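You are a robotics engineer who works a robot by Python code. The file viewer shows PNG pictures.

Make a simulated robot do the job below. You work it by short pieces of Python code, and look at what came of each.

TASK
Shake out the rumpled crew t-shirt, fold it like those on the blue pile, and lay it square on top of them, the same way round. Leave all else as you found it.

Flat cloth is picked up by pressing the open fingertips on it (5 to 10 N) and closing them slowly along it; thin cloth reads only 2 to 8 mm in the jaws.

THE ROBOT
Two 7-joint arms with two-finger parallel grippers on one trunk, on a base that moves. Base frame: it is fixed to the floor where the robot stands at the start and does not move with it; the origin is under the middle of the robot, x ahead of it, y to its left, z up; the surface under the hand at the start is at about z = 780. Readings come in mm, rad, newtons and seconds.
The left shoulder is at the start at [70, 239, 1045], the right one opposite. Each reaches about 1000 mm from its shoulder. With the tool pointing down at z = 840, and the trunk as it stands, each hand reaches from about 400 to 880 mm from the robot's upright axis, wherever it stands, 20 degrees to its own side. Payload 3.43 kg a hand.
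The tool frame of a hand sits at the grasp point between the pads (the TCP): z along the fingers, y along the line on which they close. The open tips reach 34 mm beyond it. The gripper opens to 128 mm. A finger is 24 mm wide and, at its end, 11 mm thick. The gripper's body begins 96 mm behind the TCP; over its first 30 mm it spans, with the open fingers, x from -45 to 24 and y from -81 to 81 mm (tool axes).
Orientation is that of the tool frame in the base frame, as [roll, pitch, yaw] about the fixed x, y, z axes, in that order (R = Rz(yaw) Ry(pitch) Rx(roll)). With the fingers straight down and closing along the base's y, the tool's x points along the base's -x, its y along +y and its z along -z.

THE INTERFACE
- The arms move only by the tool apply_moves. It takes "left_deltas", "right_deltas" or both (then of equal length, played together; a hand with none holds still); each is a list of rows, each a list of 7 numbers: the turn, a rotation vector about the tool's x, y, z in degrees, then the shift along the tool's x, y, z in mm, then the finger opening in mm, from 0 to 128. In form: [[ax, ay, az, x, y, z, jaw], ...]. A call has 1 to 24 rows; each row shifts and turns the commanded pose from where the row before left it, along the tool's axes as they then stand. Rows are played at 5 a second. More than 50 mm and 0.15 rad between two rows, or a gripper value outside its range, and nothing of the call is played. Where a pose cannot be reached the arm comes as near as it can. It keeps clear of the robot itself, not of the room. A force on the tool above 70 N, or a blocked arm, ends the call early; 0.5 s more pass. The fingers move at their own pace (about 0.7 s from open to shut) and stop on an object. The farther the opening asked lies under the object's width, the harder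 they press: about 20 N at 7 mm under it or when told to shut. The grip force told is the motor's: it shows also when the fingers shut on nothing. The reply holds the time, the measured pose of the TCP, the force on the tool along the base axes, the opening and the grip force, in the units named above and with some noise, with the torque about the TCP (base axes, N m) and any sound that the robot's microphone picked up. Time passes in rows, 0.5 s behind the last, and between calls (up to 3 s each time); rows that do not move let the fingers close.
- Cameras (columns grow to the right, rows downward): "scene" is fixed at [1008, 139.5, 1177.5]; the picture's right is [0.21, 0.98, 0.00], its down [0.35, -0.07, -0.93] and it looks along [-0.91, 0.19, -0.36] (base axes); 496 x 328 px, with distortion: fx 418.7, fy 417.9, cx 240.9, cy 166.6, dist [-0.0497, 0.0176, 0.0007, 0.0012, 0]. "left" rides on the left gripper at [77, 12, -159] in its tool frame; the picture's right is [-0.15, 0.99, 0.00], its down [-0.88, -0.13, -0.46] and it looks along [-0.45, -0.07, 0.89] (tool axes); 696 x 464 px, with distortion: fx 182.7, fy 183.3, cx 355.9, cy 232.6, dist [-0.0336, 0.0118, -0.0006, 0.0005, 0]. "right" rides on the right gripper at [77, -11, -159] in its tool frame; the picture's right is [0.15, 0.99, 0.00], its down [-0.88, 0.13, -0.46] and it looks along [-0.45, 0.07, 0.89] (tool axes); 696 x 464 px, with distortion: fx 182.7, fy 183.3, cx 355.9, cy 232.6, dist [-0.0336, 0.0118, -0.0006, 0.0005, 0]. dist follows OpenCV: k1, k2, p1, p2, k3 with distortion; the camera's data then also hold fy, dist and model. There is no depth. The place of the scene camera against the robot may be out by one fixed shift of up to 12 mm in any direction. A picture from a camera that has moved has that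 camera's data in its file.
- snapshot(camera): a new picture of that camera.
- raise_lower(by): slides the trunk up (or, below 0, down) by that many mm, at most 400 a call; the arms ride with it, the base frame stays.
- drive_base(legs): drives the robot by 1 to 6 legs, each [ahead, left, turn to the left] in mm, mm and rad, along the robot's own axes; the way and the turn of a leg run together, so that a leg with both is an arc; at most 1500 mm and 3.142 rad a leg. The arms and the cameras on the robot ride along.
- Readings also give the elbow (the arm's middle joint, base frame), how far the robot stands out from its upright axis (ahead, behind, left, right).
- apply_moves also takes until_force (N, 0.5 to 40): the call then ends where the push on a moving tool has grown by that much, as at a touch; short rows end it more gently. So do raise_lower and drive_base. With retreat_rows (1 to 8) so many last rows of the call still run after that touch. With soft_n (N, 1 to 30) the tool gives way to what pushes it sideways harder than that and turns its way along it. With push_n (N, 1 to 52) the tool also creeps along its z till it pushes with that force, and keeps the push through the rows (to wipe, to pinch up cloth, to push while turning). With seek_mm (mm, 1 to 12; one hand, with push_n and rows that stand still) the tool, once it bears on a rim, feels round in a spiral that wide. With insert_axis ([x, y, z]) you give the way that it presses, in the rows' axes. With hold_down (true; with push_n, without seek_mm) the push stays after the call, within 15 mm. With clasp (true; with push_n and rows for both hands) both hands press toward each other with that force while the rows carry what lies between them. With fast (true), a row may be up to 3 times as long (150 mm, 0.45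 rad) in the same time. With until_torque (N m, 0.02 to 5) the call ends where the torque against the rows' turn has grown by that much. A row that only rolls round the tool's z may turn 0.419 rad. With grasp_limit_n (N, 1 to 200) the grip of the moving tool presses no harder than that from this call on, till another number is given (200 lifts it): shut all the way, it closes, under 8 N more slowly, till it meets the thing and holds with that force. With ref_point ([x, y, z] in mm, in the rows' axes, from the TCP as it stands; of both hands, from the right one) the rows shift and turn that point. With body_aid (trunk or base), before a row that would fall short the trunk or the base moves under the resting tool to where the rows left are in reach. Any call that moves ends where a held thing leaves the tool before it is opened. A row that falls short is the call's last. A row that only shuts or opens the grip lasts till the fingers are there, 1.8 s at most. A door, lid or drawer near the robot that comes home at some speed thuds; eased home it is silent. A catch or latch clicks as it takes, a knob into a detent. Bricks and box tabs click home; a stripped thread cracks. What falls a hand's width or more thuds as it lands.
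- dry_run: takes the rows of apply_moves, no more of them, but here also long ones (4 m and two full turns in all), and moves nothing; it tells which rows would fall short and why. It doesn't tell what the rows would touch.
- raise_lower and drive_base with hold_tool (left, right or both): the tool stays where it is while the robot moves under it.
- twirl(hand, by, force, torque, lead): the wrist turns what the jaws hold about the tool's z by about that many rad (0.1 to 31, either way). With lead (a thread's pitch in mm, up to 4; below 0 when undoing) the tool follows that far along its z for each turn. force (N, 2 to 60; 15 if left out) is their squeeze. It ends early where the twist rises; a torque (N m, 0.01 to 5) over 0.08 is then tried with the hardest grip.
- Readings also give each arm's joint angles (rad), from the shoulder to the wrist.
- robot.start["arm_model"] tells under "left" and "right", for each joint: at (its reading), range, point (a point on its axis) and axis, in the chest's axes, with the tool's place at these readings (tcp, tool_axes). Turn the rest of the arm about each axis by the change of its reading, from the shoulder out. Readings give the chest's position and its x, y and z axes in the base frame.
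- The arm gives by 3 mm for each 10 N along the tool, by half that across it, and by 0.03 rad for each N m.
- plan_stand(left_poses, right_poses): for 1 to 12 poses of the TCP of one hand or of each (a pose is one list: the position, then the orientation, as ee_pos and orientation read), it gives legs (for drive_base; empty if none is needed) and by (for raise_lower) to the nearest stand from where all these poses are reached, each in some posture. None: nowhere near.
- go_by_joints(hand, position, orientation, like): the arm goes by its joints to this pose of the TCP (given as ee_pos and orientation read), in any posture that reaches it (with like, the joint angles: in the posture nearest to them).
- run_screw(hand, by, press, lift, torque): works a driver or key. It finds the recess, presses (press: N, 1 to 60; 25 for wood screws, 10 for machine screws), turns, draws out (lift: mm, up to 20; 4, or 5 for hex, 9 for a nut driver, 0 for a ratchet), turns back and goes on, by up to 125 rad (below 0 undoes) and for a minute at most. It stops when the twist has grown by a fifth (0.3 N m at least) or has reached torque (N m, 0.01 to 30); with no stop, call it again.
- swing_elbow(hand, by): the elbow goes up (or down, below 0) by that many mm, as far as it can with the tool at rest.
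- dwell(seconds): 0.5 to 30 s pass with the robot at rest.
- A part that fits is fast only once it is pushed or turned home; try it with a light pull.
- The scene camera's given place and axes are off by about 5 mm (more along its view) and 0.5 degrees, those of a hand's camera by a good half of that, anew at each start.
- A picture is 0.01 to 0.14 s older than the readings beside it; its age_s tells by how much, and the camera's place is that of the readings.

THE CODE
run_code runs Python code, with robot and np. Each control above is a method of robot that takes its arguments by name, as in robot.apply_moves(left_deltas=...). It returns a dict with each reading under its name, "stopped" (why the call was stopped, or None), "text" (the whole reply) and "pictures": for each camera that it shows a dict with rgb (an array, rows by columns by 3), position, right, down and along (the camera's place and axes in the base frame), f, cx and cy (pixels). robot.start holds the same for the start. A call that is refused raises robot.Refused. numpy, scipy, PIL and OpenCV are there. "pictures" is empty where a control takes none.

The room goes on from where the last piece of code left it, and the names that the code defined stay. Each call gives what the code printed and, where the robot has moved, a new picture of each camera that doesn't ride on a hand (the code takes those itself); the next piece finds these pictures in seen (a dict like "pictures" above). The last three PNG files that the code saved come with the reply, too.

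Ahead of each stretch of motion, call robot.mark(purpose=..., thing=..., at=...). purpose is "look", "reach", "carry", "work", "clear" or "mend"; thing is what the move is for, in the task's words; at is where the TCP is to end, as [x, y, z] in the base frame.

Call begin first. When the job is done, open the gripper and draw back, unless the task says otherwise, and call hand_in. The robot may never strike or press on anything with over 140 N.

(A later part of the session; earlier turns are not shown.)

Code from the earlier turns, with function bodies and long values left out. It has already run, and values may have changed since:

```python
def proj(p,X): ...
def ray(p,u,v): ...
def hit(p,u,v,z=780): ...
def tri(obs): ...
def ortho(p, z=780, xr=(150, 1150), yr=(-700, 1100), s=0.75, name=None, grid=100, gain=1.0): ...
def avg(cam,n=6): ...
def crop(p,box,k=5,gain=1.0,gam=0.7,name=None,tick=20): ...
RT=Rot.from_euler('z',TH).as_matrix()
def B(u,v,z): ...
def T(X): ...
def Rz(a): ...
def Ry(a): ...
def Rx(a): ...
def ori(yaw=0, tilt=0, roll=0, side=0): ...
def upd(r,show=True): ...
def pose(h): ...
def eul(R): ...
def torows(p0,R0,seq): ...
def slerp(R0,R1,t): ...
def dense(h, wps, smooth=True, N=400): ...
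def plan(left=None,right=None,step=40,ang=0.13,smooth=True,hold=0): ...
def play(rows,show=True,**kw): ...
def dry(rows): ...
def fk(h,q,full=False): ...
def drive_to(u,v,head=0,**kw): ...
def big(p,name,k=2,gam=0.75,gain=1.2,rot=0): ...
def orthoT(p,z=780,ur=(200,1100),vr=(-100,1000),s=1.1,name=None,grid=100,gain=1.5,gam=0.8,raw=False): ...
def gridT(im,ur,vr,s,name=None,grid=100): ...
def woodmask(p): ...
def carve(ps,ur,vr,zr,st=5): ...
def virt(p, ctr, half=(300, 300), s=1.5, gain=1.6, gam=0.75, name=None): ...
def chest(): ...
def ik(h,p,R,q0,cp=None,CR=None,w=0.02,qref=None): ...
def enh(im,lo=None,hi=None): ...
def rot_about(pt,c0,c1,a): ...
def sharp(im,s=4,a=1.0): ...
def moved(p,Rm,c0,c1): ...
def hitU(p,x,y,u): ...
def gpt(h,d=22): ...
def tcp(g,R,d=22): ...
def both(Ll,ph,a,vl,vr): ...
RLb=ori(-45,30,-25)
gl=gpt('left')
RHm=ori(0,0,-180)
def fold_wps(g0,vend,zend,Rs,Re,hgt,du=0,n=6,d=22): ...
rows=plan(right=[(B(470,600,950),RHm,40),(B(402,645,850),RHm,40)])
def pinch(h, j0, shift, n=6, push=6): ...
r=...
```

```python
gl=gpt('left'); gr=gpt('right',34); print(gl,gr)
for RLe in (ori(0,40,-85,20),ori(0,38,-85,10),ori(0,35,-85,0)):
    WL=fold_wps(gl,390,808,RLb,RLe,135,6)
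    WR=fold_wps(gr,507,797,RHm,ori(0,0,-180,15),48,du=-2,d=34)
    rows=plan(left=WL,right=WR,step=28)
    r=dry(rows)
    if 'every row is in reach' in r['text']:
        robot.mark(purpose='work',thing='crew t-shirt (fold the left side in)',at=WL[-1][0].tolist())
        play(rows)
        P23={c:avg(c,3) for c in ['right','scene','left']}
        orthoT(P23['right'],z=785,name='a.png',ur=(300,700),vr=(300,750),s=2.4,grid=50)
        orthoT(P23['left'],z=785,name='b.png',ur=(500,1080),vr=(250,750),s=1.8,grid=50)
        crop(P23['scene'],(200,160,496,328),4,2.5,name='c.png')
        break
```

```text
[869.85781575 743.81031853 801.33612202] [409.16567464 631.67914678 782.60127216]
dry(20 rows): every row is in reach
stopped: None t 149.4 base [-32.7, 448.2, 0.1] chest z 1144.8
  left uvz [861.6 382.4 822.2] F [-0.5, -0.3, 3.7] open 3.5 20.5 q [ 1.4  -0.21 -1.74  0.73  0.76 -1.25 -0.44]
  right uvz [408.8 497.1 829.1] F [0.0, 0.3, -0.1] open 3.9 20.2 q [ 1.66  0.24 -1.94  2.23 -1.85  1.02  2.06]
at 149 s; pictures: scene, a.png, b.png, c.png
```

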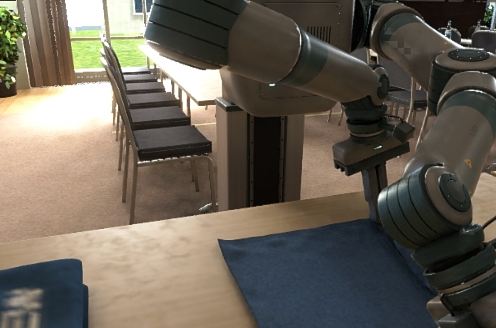

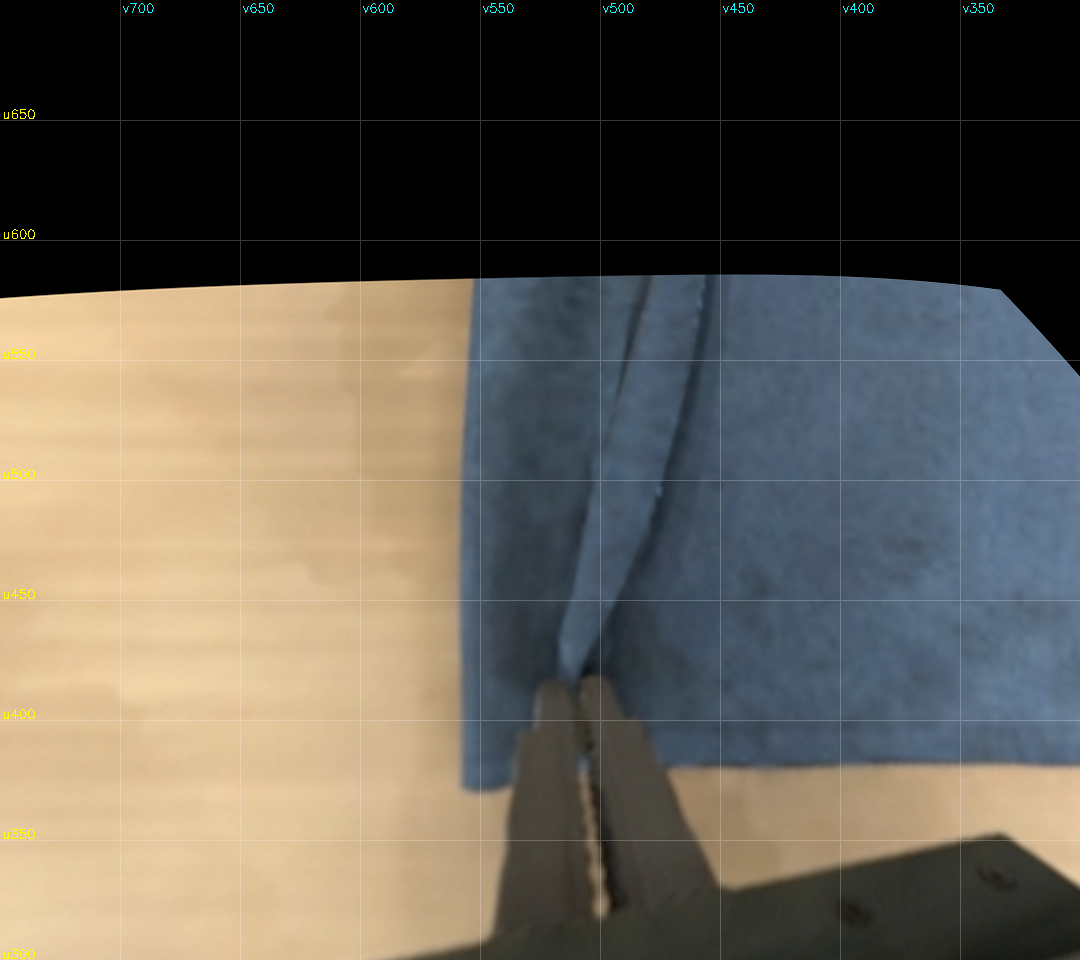

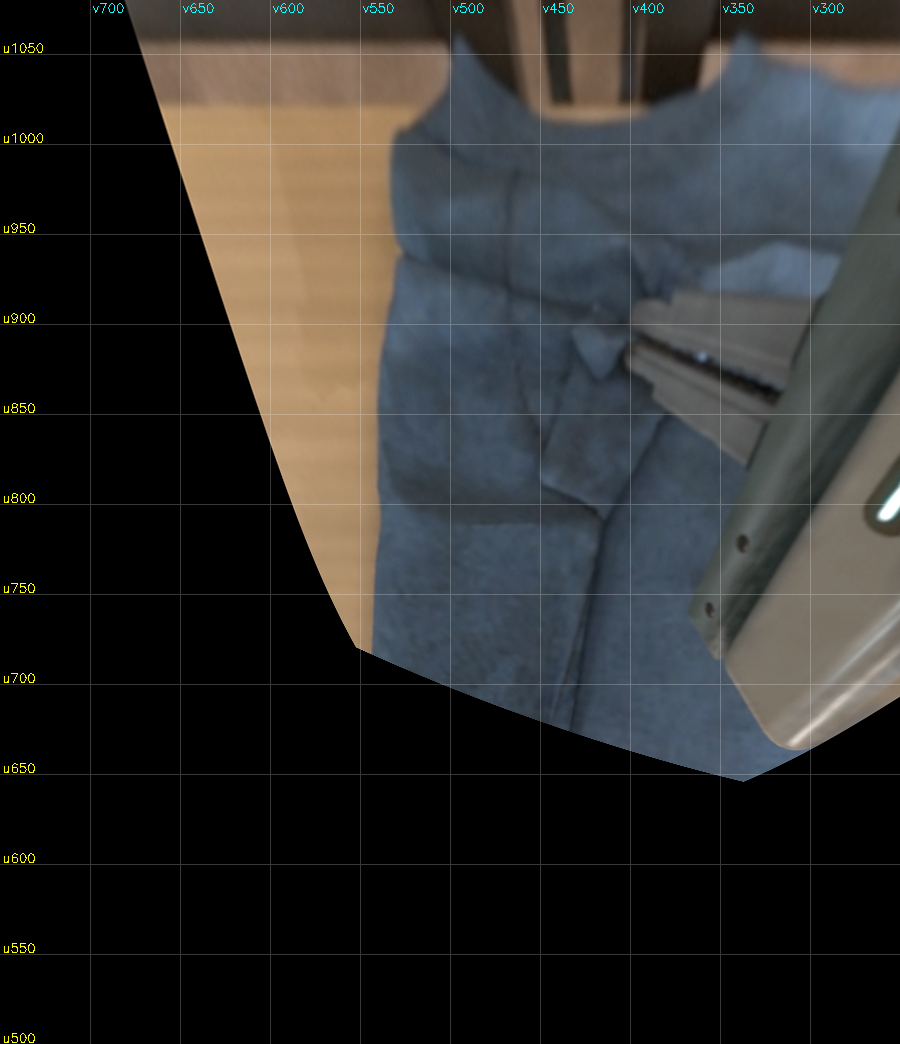

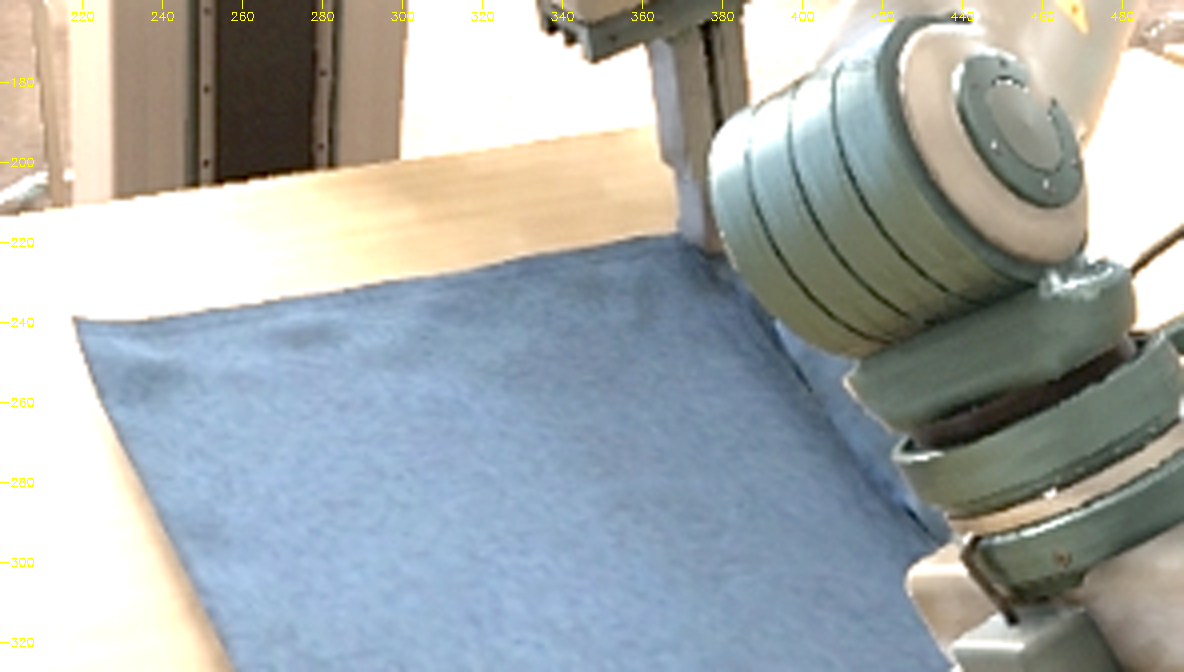

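```python
gl=gpt('left'); gr=gpt('right',34); print(gl,gr)
Rm=slerp(RLb,RLe,.45); Rn=slerp(RLb,RLe,.8); Rr1=ori(0,0,-180,15)
WL=[(tcp((872,440,890),Rn),Rn,0),(tcp((874,540,945),Rm),Rm,0),(tcp((874,615,935),Rm),Rm,0),(tcp((876,530,925),Rn),Rn,0),(tcp((878,468,870),RLe),RLe,0),(tcp((880,446,815),RLe),RLe,0)]
WR=[(tcp((407,522,822),Rr1,34),Rr1,0),(tcp((407,556,838),RHm,34),RHm,0),(tcp((407,584,834),RHm,34),RHm,0),(tcp((408,558,832),ori(0,0,-180,8),34),ori(0,0,-180,8),0),(tcp((409,535,817),Rr1,34),Rr1,0),(tcp((410,526,797),Rr1,34),Rr1,0)]
rows=plan(left=WL,right=WR,step=28)
r=dry(rows)
if 'every row is in reach' in r['text']:
    robot.mark(purpose='mend',thing='crew t-shirt (left side fold came too far in)',at=WL[-1][0].tolist())
    play(rows)
    P23={c:avg(c,3) for c in ['right','scene','left']}
    orthoT(P23['right'],z=785,name='a.png',ur=(300,700),vr=(300,750),s=2.4,grid=50)
    orthoT(P23['left'],z=785,name='b.png',ur=(500,1080),vr=(250,750),s=1.8,grid=50)
```

```text
[875.81872846 388.17940879 806.39647104] [408.92453064 505.65263884 796.20479969]
dry(21 rows): every row is in reach
stopped: None t 154.7 base [-32.7, 448.2, 0.1] chest z 1145.1
  left uvz [864.6 439.1 830.3] F [-0.5, 0.9, 1.5] open 3.4 20.5 q [ 1.42 -0.05 -1.72  0.94  0.74 -1.3  -0.41]
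  right uvz [408.7 517.2 830. ] F [1.0, -0.4, -0.2] open 3.9 20.1 q [ 1.66  0.2  -1.93  2.19 -1.83  1.01  2.06]
at 155 s; pictures: scene, a.png, b.png
```

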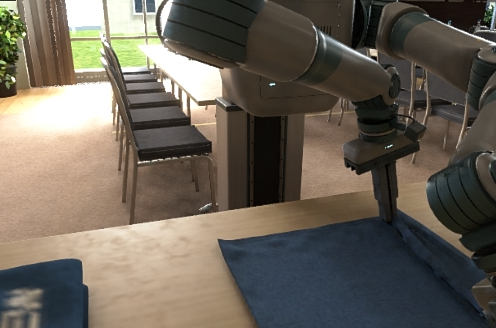

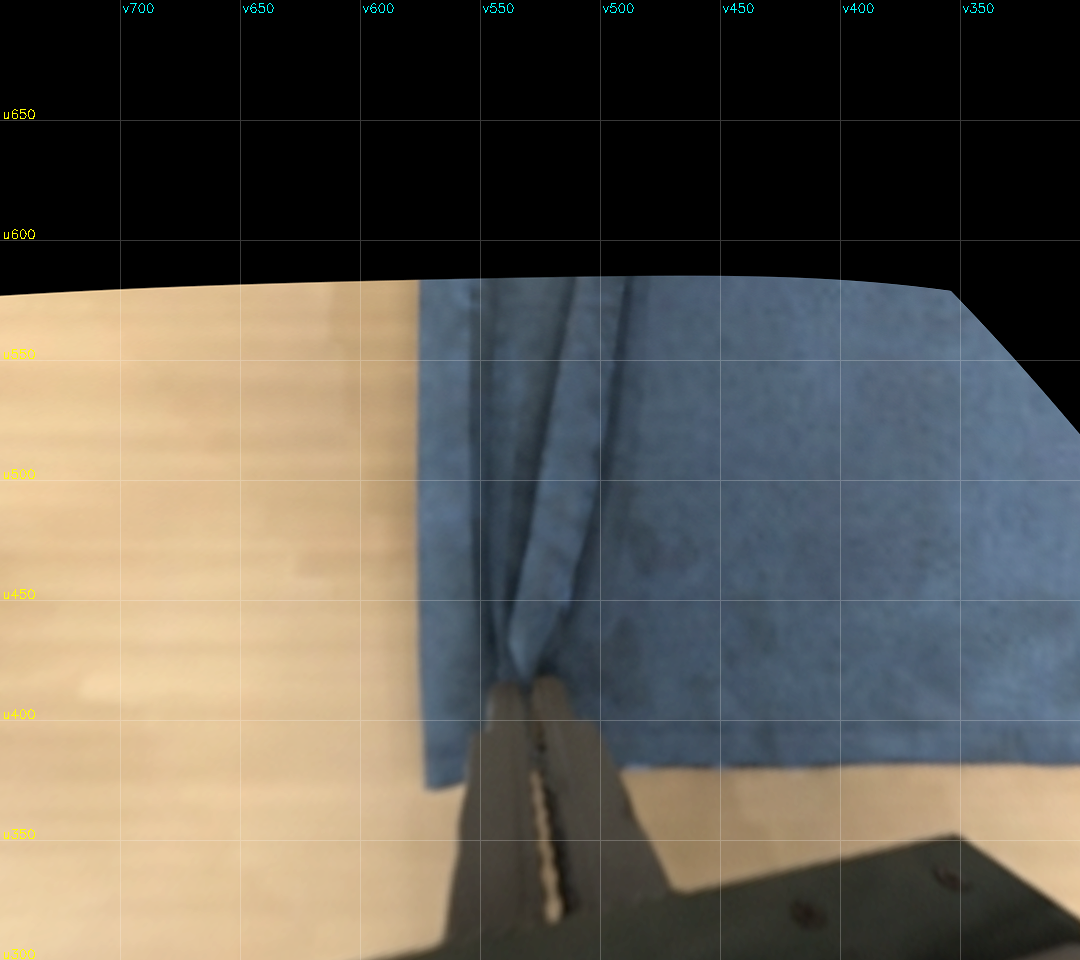

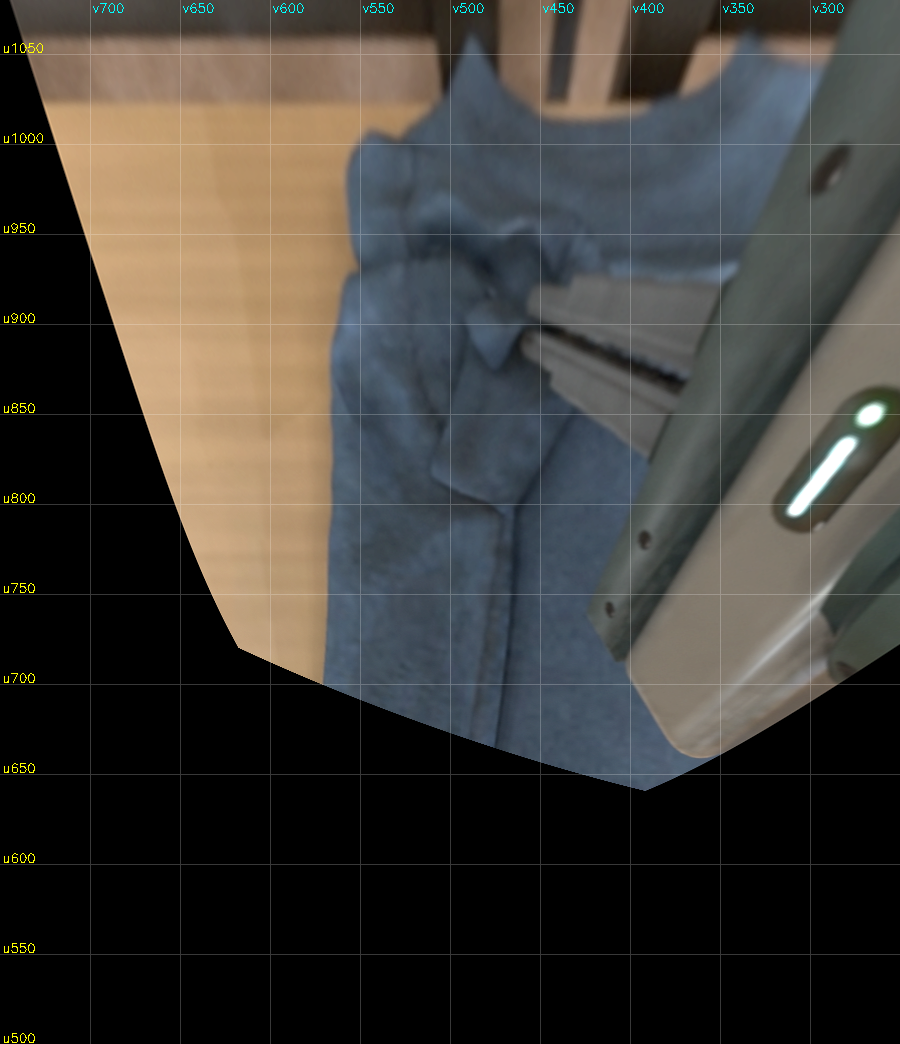

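```python
pl,Rl=pose('left'); pr,Rr=pose('right')
robot.mark(purpose='clear',thing='crew t-shirt (left side fold)',at=B(690,330,1120).tolist())
WL=[(pl+RT@[0,-4,0],Rl,0),(pl+RT@[0,-4,1],Rl,26),(pl+RT@[-10,-22,30],Rl,34),(B(790,470,950),ori(0,25,-70,10),40),(B(640,640,1020),ori(0,10,-30),40),(B(470,620,1020),ori(),40)]
WR=[(pr+RT@[0,-10,0],Rr,0),(pr+RT@[0,-12,1],Rr,22),(pr+RT@[0,-30,26],Rr,28),(B(430,330,930),RHm,40),(B(560,250,1050),RHm,44),(B(715,300,1120),RHm,44)]
rows=plan(left=WL,right=WR,step=38)
for h in rows: pass
r0=plan(left=WL[:3],right=WR[:3],step=8,smooth=False)
r=dry(rows)
if 'every row is in reach' in r['text']:
    play(plan(left=WL[:2],right=WR[:2],step=6,smooth=False,hold=2))
    play(plan(left=WL[2:],right=WR[2:],step=38))
    P24={c:avg(c,4) for c in ['right','scene','left']}
    orthoT(P24['right'],z=786,name='a.png',ur=(330,1080),vr=(50,750),s=1.6,grid=50)
    orthoT(P24['left'],z=786,name='b.png',ur=(300,900),vr=(100,750),s=1.6,grid=50)
    crop(P24['scene'],(200,160,496,328),4,2.5,name='c.png')
```

```text
dry(19 rows): every row is in reach
stopped: None t 156.0 base [-32.7, 448.2, 0.1] chest z 1145.1
  left uvz [866.1 437.7 832.8] F [0.3, 0.2, 0.6] open 25.6 0.1 q [ 1.42 -0.05 -1.72  0.93  0.74 -1.29 -0.42]
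  right uvz [407.5 505.4 831. ] F [-0.2, -0.3, 0.0] open 21.9 0.1 q [ 1.66  0.23 -1.93  2.22 -1.84  1.01  2.06]
stopped: None t 160.8 base [-32.7, 448.2, 0.1] chest z 1147.0
  left uvz [ 471.   621.4 1021.1] F [0.7, 1.1, -0.3] open 39.8 0.1 q [ 1.69  0.73 -1.36  2.22  1.81 -1.74  1.52]
  right uvz [ 717.2  299.  1120.1] F [-0.8, 0.6, -0.6] open 44.3 0.1 q [ 2.04  0.38 -1.84  1.22 -1.14  1.63  0.8 ]
at 161 s; pictures: scene, a.png, b.png, c.png
```

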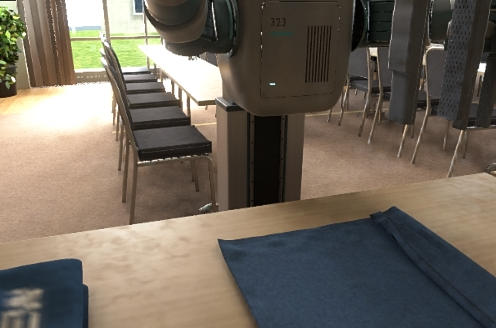

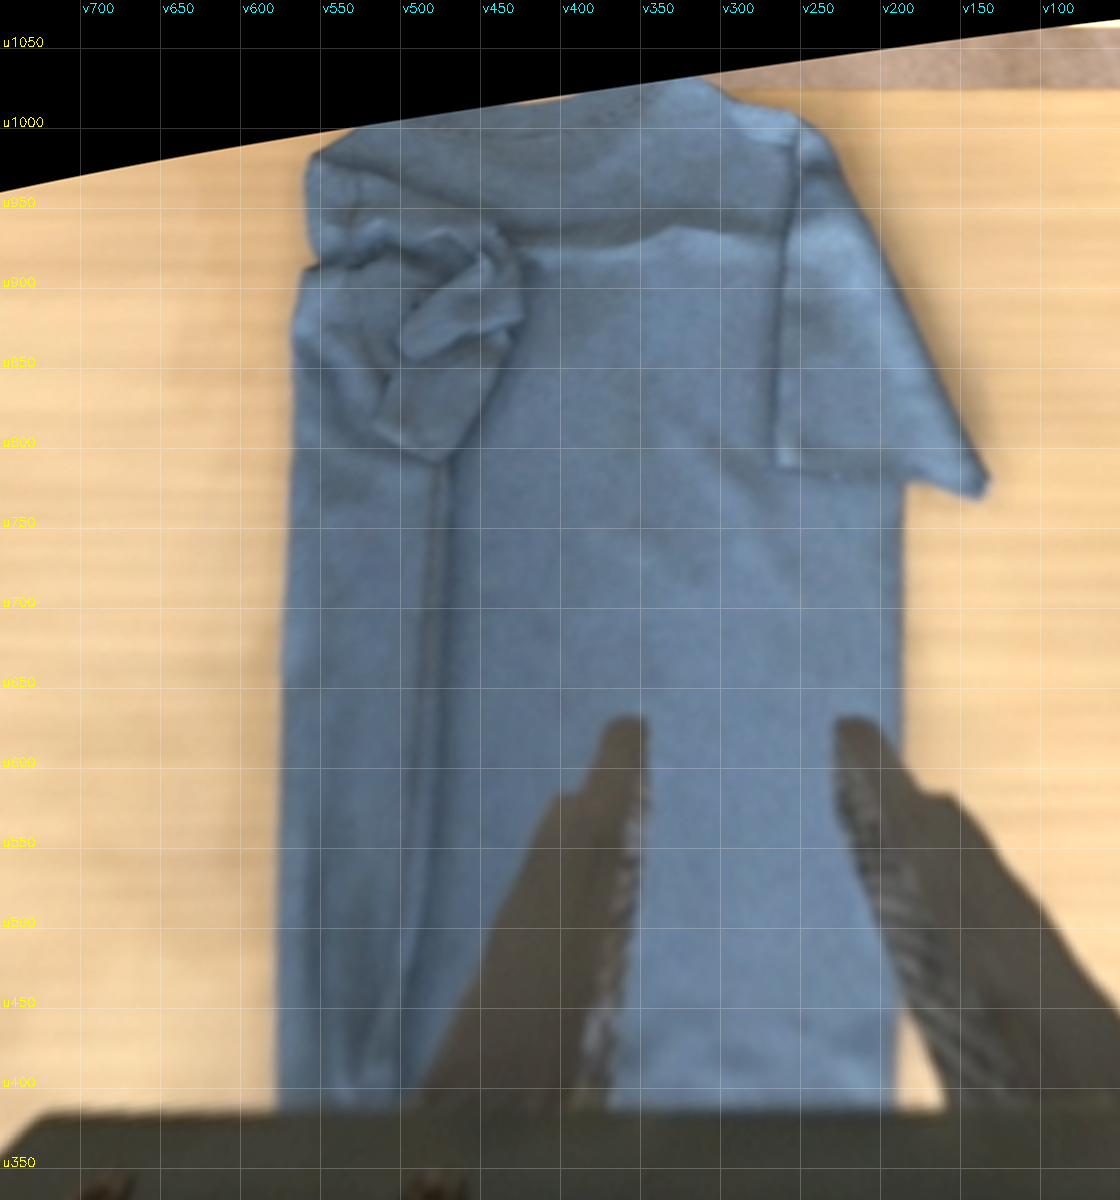

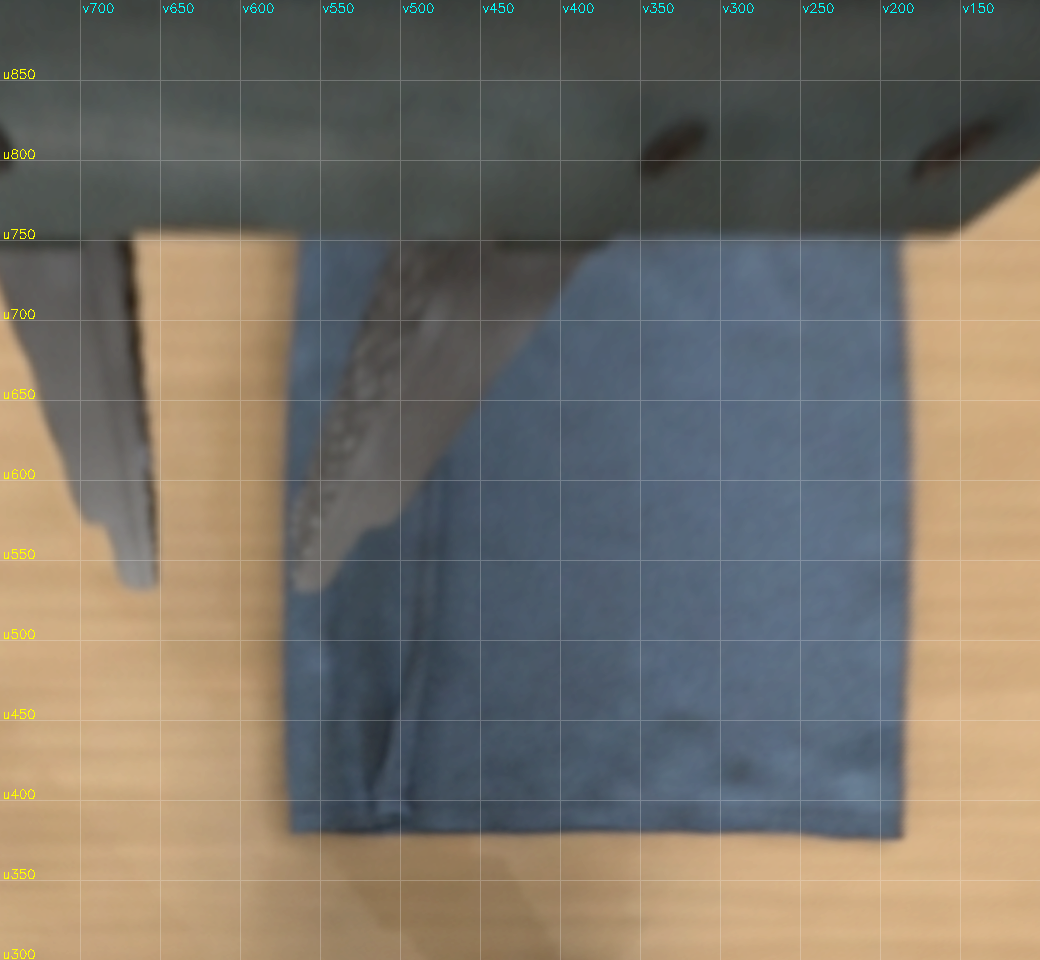

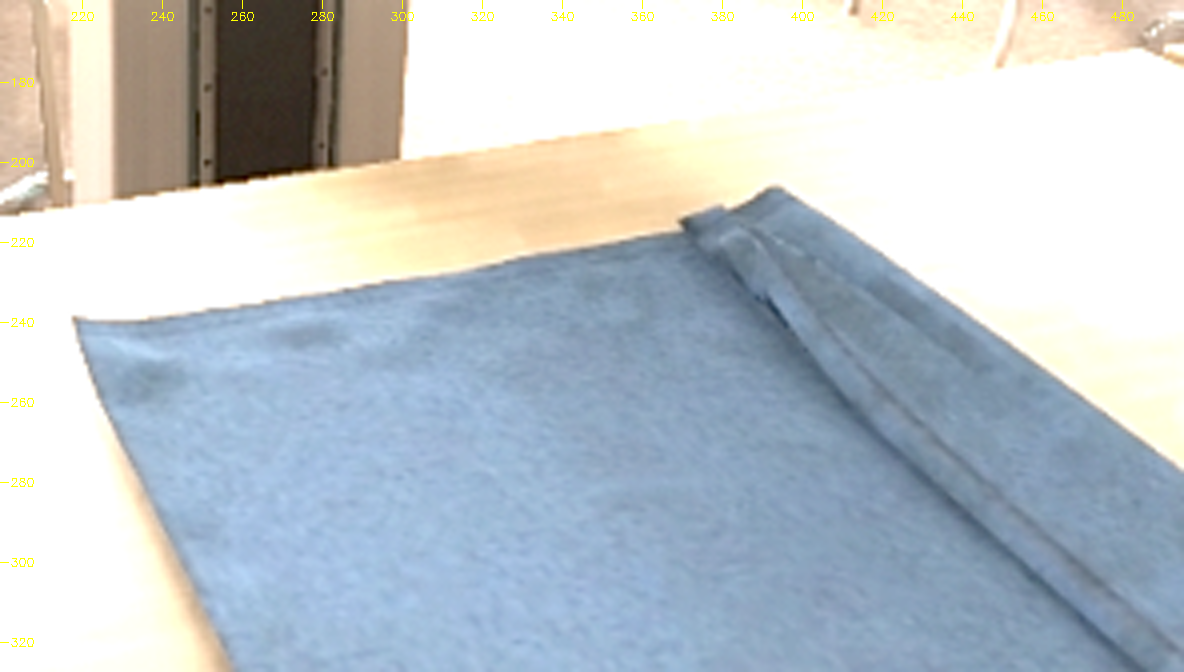

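```python
RK=ori(0,25,-70)
rows=plan(left=[(B(700,560,980),ori(0,15,-40),40),(tcp((862,490,875),RK,34),RK,40)],right=[(B(740,230,1070),RHm,40),(B(770,200,1000),ori(0,10,-180),40)])
r=dry(rows)
if 'every row is in reach' in r['text']:
    robot.mark(purpose='mend',thing='left sleeve of the t-shirt (doubled back)',at=tcp((862,490,800),RK,34).tolist())
    play(rows)
    P25={c:avg(c,5) for c in ['right','left']}
    orthoT(P25['left'],z=795,name='a.png',ur=(760,1060),vr=(340,620),s=3.6,grid=20)
    orthoT(P25['right'],z=795,name='b.png',ur=(700,1060),vr=(100,620),s=2.4,grid=20)
```

```text
dry(12 rows): every row is in reach
stopped: None t 164.7 base [-32.7, 448.2, 0.1] chest z 1145.9
  left uvz [844.9 487.7 906. ] F [0.4, -0.1, 0.6] open 39.8 0.1 q [ 1.54  0.18 -1.58  1.1   1.19 -1.28 -0.25]
  right uvz [768.3 199.  997.1] F [-0.4, -0.2, -0.3] open 40.8 0.1 q [ 1.91  0.57 -1.94  1.34 -1.37  1.33  0.72]
at 165 s; pictures: scene, a.png, b.png
```

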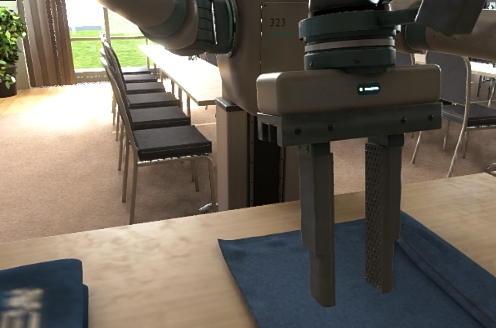

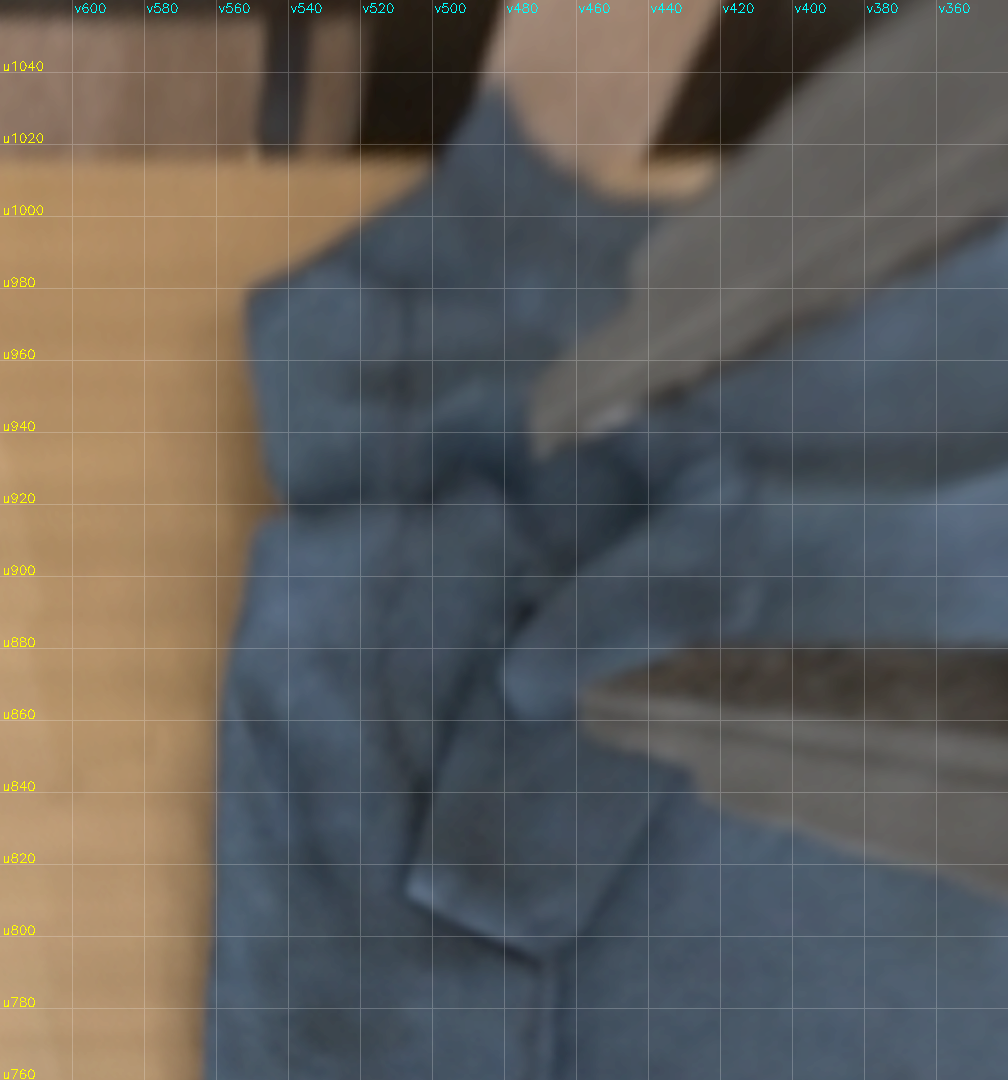

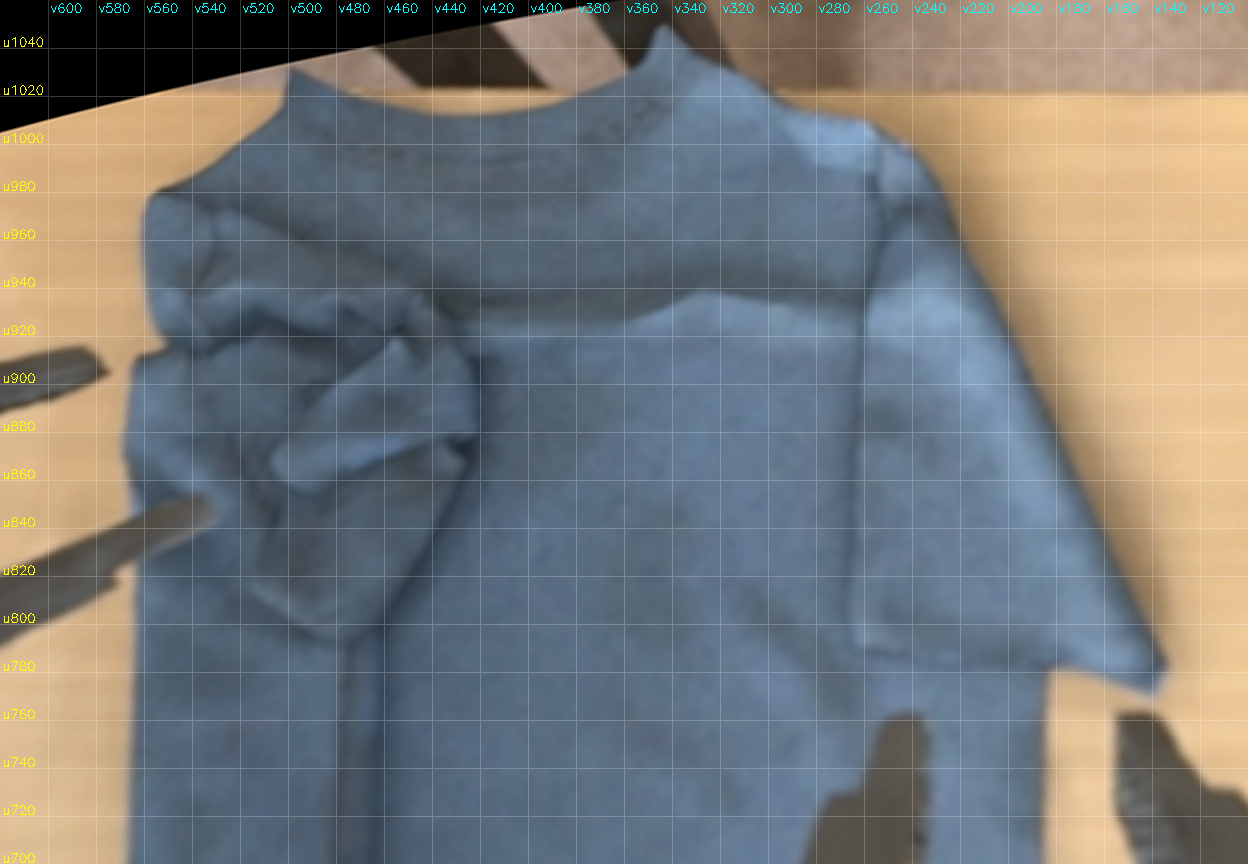

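```python
def op(p,u,v,z): return (p,*proj(p,B(u,v,z)))
def tri2(pa,a,za,pb,b,zb,nm=''):
    X,e=tri([op(pa,*a,za),op(pb,*b,zb)]); print(nm,T(X).round(),np.round(e,1).tolist()); return T(X)
Lq,Rq=P25['left'],P25['right']
tip=tri2(Lq,(868,481),795,Rq,(866,508),795,'stub tip')
tri2(Lq,(813,507),795,Rq,(813,515),795,'underarm corner')
tri2(Lq,(932,422),795,Rq,(917,455),795,'stub root')
tri2(Lq,(1037,483),795,Rq,(1031,499),795,'collar tip L')
tri2(Lq,(978,551),795,Rq,(980,556),795,'shoulder corner L')
tri2(Lq,(917,541),795,Rq,(915,549),795,'notch')
tri2(P24['right'],(789,266),786,Rq,(792,264),795,'sleeve A tip')
tri2(P24['right'],(779,131),786,Rq,(781,134),795,'sleeve A corner')
tri2(P24['right'],(938,328),786,Rq,(938,328),795,'ridge')
```

```text
stub tip [861. 489. 818.] [[1.6, -0.1], [0.8, 1.5]]
underarm corner [812. 509. 802.] [[0.6, -0.0], [0.2, 0.4]]
stub root [911. 438. 823.] [[-1.1, 0.1], [-0.7, -1.3]]
collar tip L [1022.  488.  809.] [[0.3, -0.0], [0.4, 0.6]]
shoulder corner L [977. 552. 798.] [[1.0, -0.1], [1.2, 1.5]]
notch [913. 542. 803.] [[0.2, -0.0], [0.2, 0.2]]
sleeve A tip [790. 266. 781.] [[-0.0, -0.5], [0.1, 0.5]]
sleeve A corner [780. 132. 789.] [[-0.1, -0.3], [0.1, 0.3]]
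ridge [936. 328. 797.] [[0.1, -0.8], [-0.1, 0.8]]
at 165 s; pictures: none, as the robot has not moved
```

```python
RK2=ori(0,20,20); RK3=ori(0,33,10,18)
g0=np.array([866,484,805.])
WA=[(tcp(g0+[0,0,32],RK2,34),RK2,38),(tcp(g0,RK2,34),RK2,38)]
WB=fold_wps(g0+[1,-5,0],385,803,RK2,RK3,42,du=0,n=5,d=34)
r=dry(plan(left=WA+WB))
if 'every row is in reach' in r['text']:
    robot.mark(purpose='mend',thing='left sleeve of the t-shirt (doubled back)',at=WA[-1][0].tolist())
    play(plan(left=WA[:1]))
    play(plan(left=WA[1:],step=8),until_force=3)
    play({'left':[[0,0,0,0,-2,0,26],[0,0,0,0,-2,0,14],[0,0,0,0,-1,0,0],[0,0,0,0,0,0,0]]},grasp_limit_n=30)
    P26={c:avg(c,3) for c in ['right','left']}
    orthoT(P26['left'],z=800,name='a.png',ur=(740,1000),vr=(360,620),s=3.6,grid=20)
    orthoT(P26['right'],z=800,name='b.png',ur=(740,1000),vr=(360,620),s=3.6,grid=20)
```

```text
dry(18 rows): every row is in reach
stopped: None t 168.5 base [-32.7, 448.2, 0.1] chest z 1145.5
  left uvz [856.3 484.1 868.8] F [0.2, -0.8, -0.3] open 38.5 0.1 q [ 1.43  0.1  -1.4   0.89  1.11 -1.35  1.14]
  right uvz [768.3 198.9 997.1] F [0.2, 0.7, 0.0] open 40.8 0.1 q [ 1.91  0.57 -1.94  1.34 -1.37  1.33  0.72]
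stopped: None t 170.5 base [-32.7, 448.2, 0.1] chest z 1145.5
  left uvz [854.3 482.9 836.4] F [-0.3, 0.6, 0.7] open 38.5 0.0 q [ 1.38  0.1  -1.41  0.9   1.07 -1.31  1.17]
  right uvz [768.2 198.9 997.1] F [0.1, -0.4, 0.6] open 40.8 0.0 q [ 1.91  0.57 -1.94  1.34 -1.37  1.33  0.72]
stopped: None t 172.0 base [-32.7, 448.2, 0.1] chest z 1145.5
  left uvz [855.6 480.2 837.6] F [-0.5, -0.4, -0.5] open 1.6 20.4 q [ 1.39  0.08 -1.4   0.87  1.08 -1.31  1.15]
  right uvz [768.2 199.  997.1] F [0.2, 0.3, -0.5] open 40.8 0.1 q [ 1.91  0.57 -1.94  1.34 -1.37  1.33  0.72]
at 172 s; pictures: scene, a.png, b.png
```

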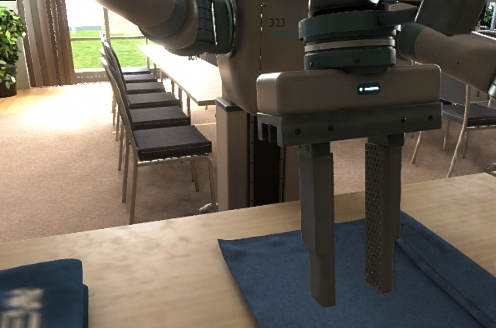

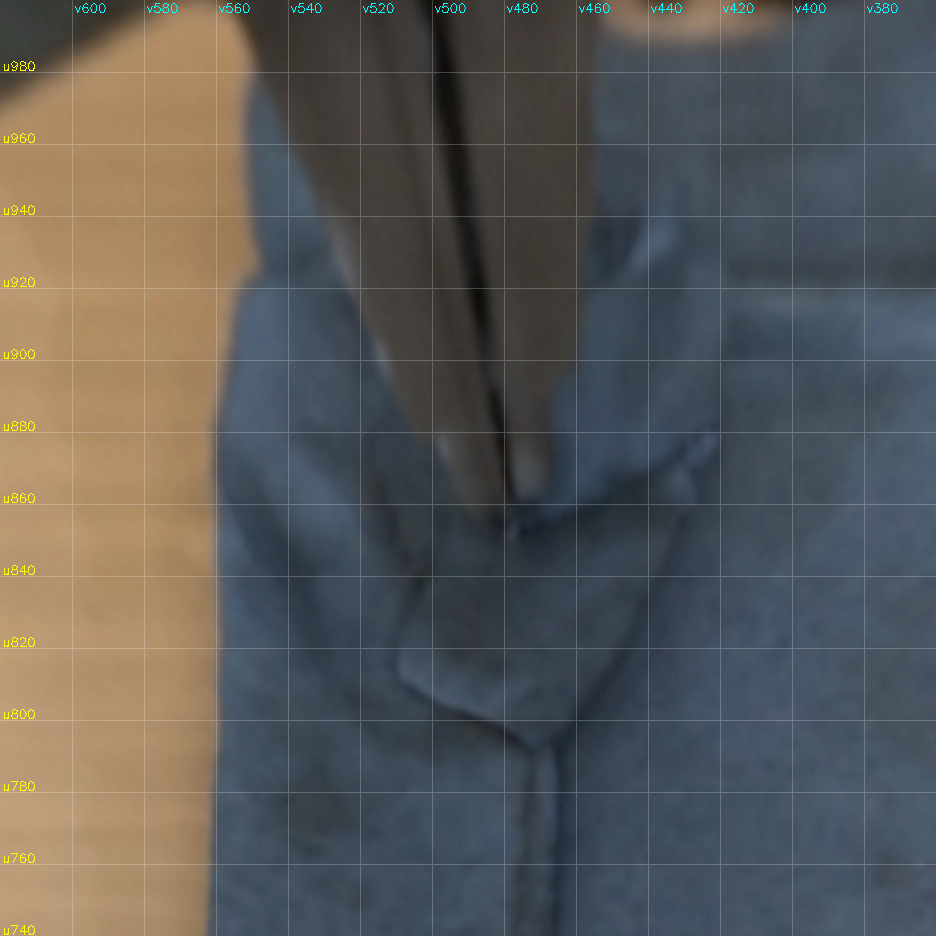

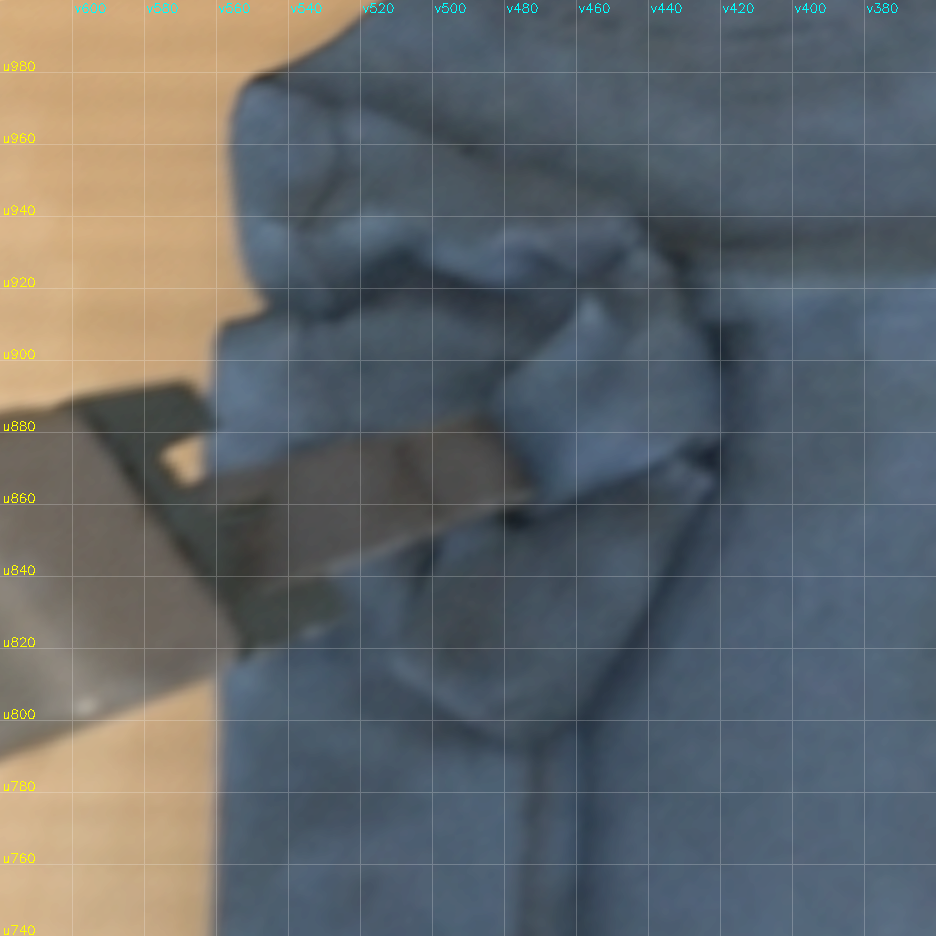

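```python
g=gpt('left',34); print(g)
WB=fold_wps(g,378,802,RK2,RK3,38,du=-2,n=5,d=34)
rows=plan(left=WB,step=20)
r=dry(rows)
if 'every row is in reach' in r['text']:
    robot.mark(purpose='mend',thing='left sleeve of the t-shirt (lay it flat)',at=WB[-1][0].tolist())
    play(rows)
    P26={c:avg(c,3) for c in ['right','left']}
    orthoT(P26['left'],z=795,name='a.png',ur=(740,1040),vr=(300,620),s=3.2,grid=20)
    orthoT(P26['right'],z=795,name='b.png',ur=(740,1040),vr=(300,620),s=3.2,grid=20)
```

```text
[867.3701496  480.32813271 805.69398295]
dry(8 rows): every row is in reach
stopped: None t 174.4 base [-32.7, 448.2, 0.1] chest z 1145.2
  left uvz [848.2 368.7 827.9] F [-0.4, 0.6, -0.2] open 1.6 20.3 q [ 1.4  -0.26 -1.63  0.64  0.83 -1.31  1.13]
  right uvz [768.2 199.2 997.2] F [-0.8, 0.2, -0.3] open 40.8 0.1 q [ 1.91  0.57 -1.94  1.34 -1.37  1.33  0.72]
at 174 s; pictures: scene, a.png, b.png
```

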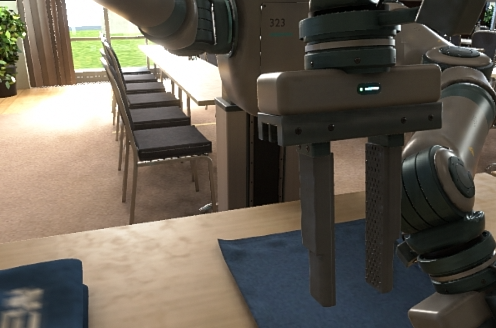

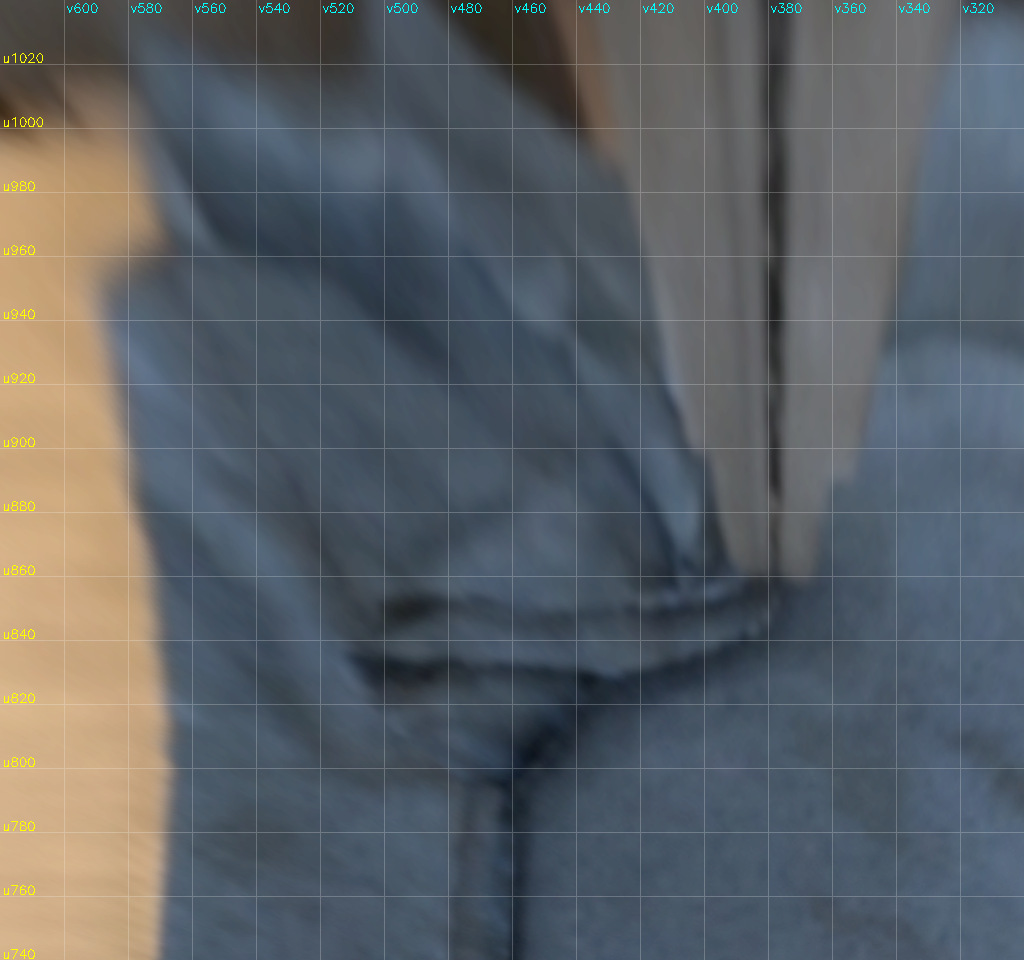

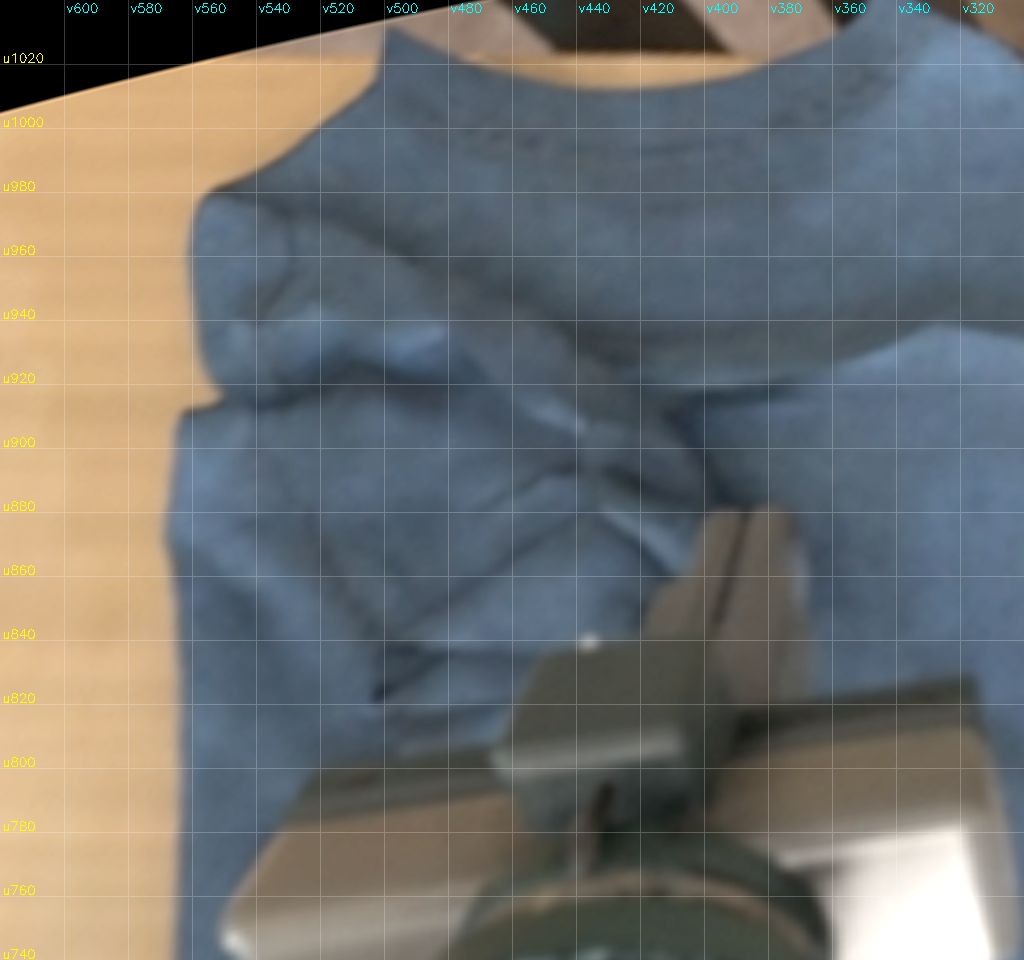

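```python
pl,Rl=pose('left')
RA=ori(0,8,-180); RHl=ori()
WL=[(pl+RT@[-8,-10,32],Rl,30),(B(720,400,930),ori(0,15,5),40),(B(500,300,930),RHl,40),(B(404,214,852),RHl,40)]
WR=[(None,),(None,),(B(790,225,930),RA,40),(tcp((816,252,820),RA,34),RA,40)]
r=dry(plan(left=WL,right=WR))
if 'every row is in reach' in r['text']:
    robot.mark(purpose='reach',thing='right hem corner and right sleeve of the t-shirt',at=B(404,214,817).tolist())
    rows=plan(left=WL,right=WR)
    rows['left']=[[0,0,0,0,0,0,14],[0,0,0,0,0,0,24]]+[r_[:6]+[max(r_[6],24)] for r_ in rows['left']]
    rows['right']=[[0,0,0,0,0,0,40]]*2+rows['right']
    play(rows)
    P27={c:avg(c,3) for c in ['right','left']}
    orthoT(P27['left'],z=782,name='a.png',ur=(280,540),vr=(100,380),s=3.2,grid=20)
    orthoT(P27['right'],z=788,name='b.png',ur=(700,1040),vr=(100,620),s=2.4,grid=20)
```

```text
dry(16 rows): every row is in reach
stopped: None t 179.5 base [-32.7, 448.2, 0.1] chest z 1145.4
  left uvz [406.3 215.4 854.3] F [1.0, -0.7, -0.5] open 39.9 0.0 q [ 1.4  -0.26 -1.57  1.65  1.41 -1.63  1.91]
  right uvz [812.5 253.3 856.3] F [0.0, -1.1, 0.9] open 40.8 0.1 q [ 1.66  0.37 -1.95  1.06 -1.42  1.2   0.68]
at 180 s; pictures: scene, a.png, b.png
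```

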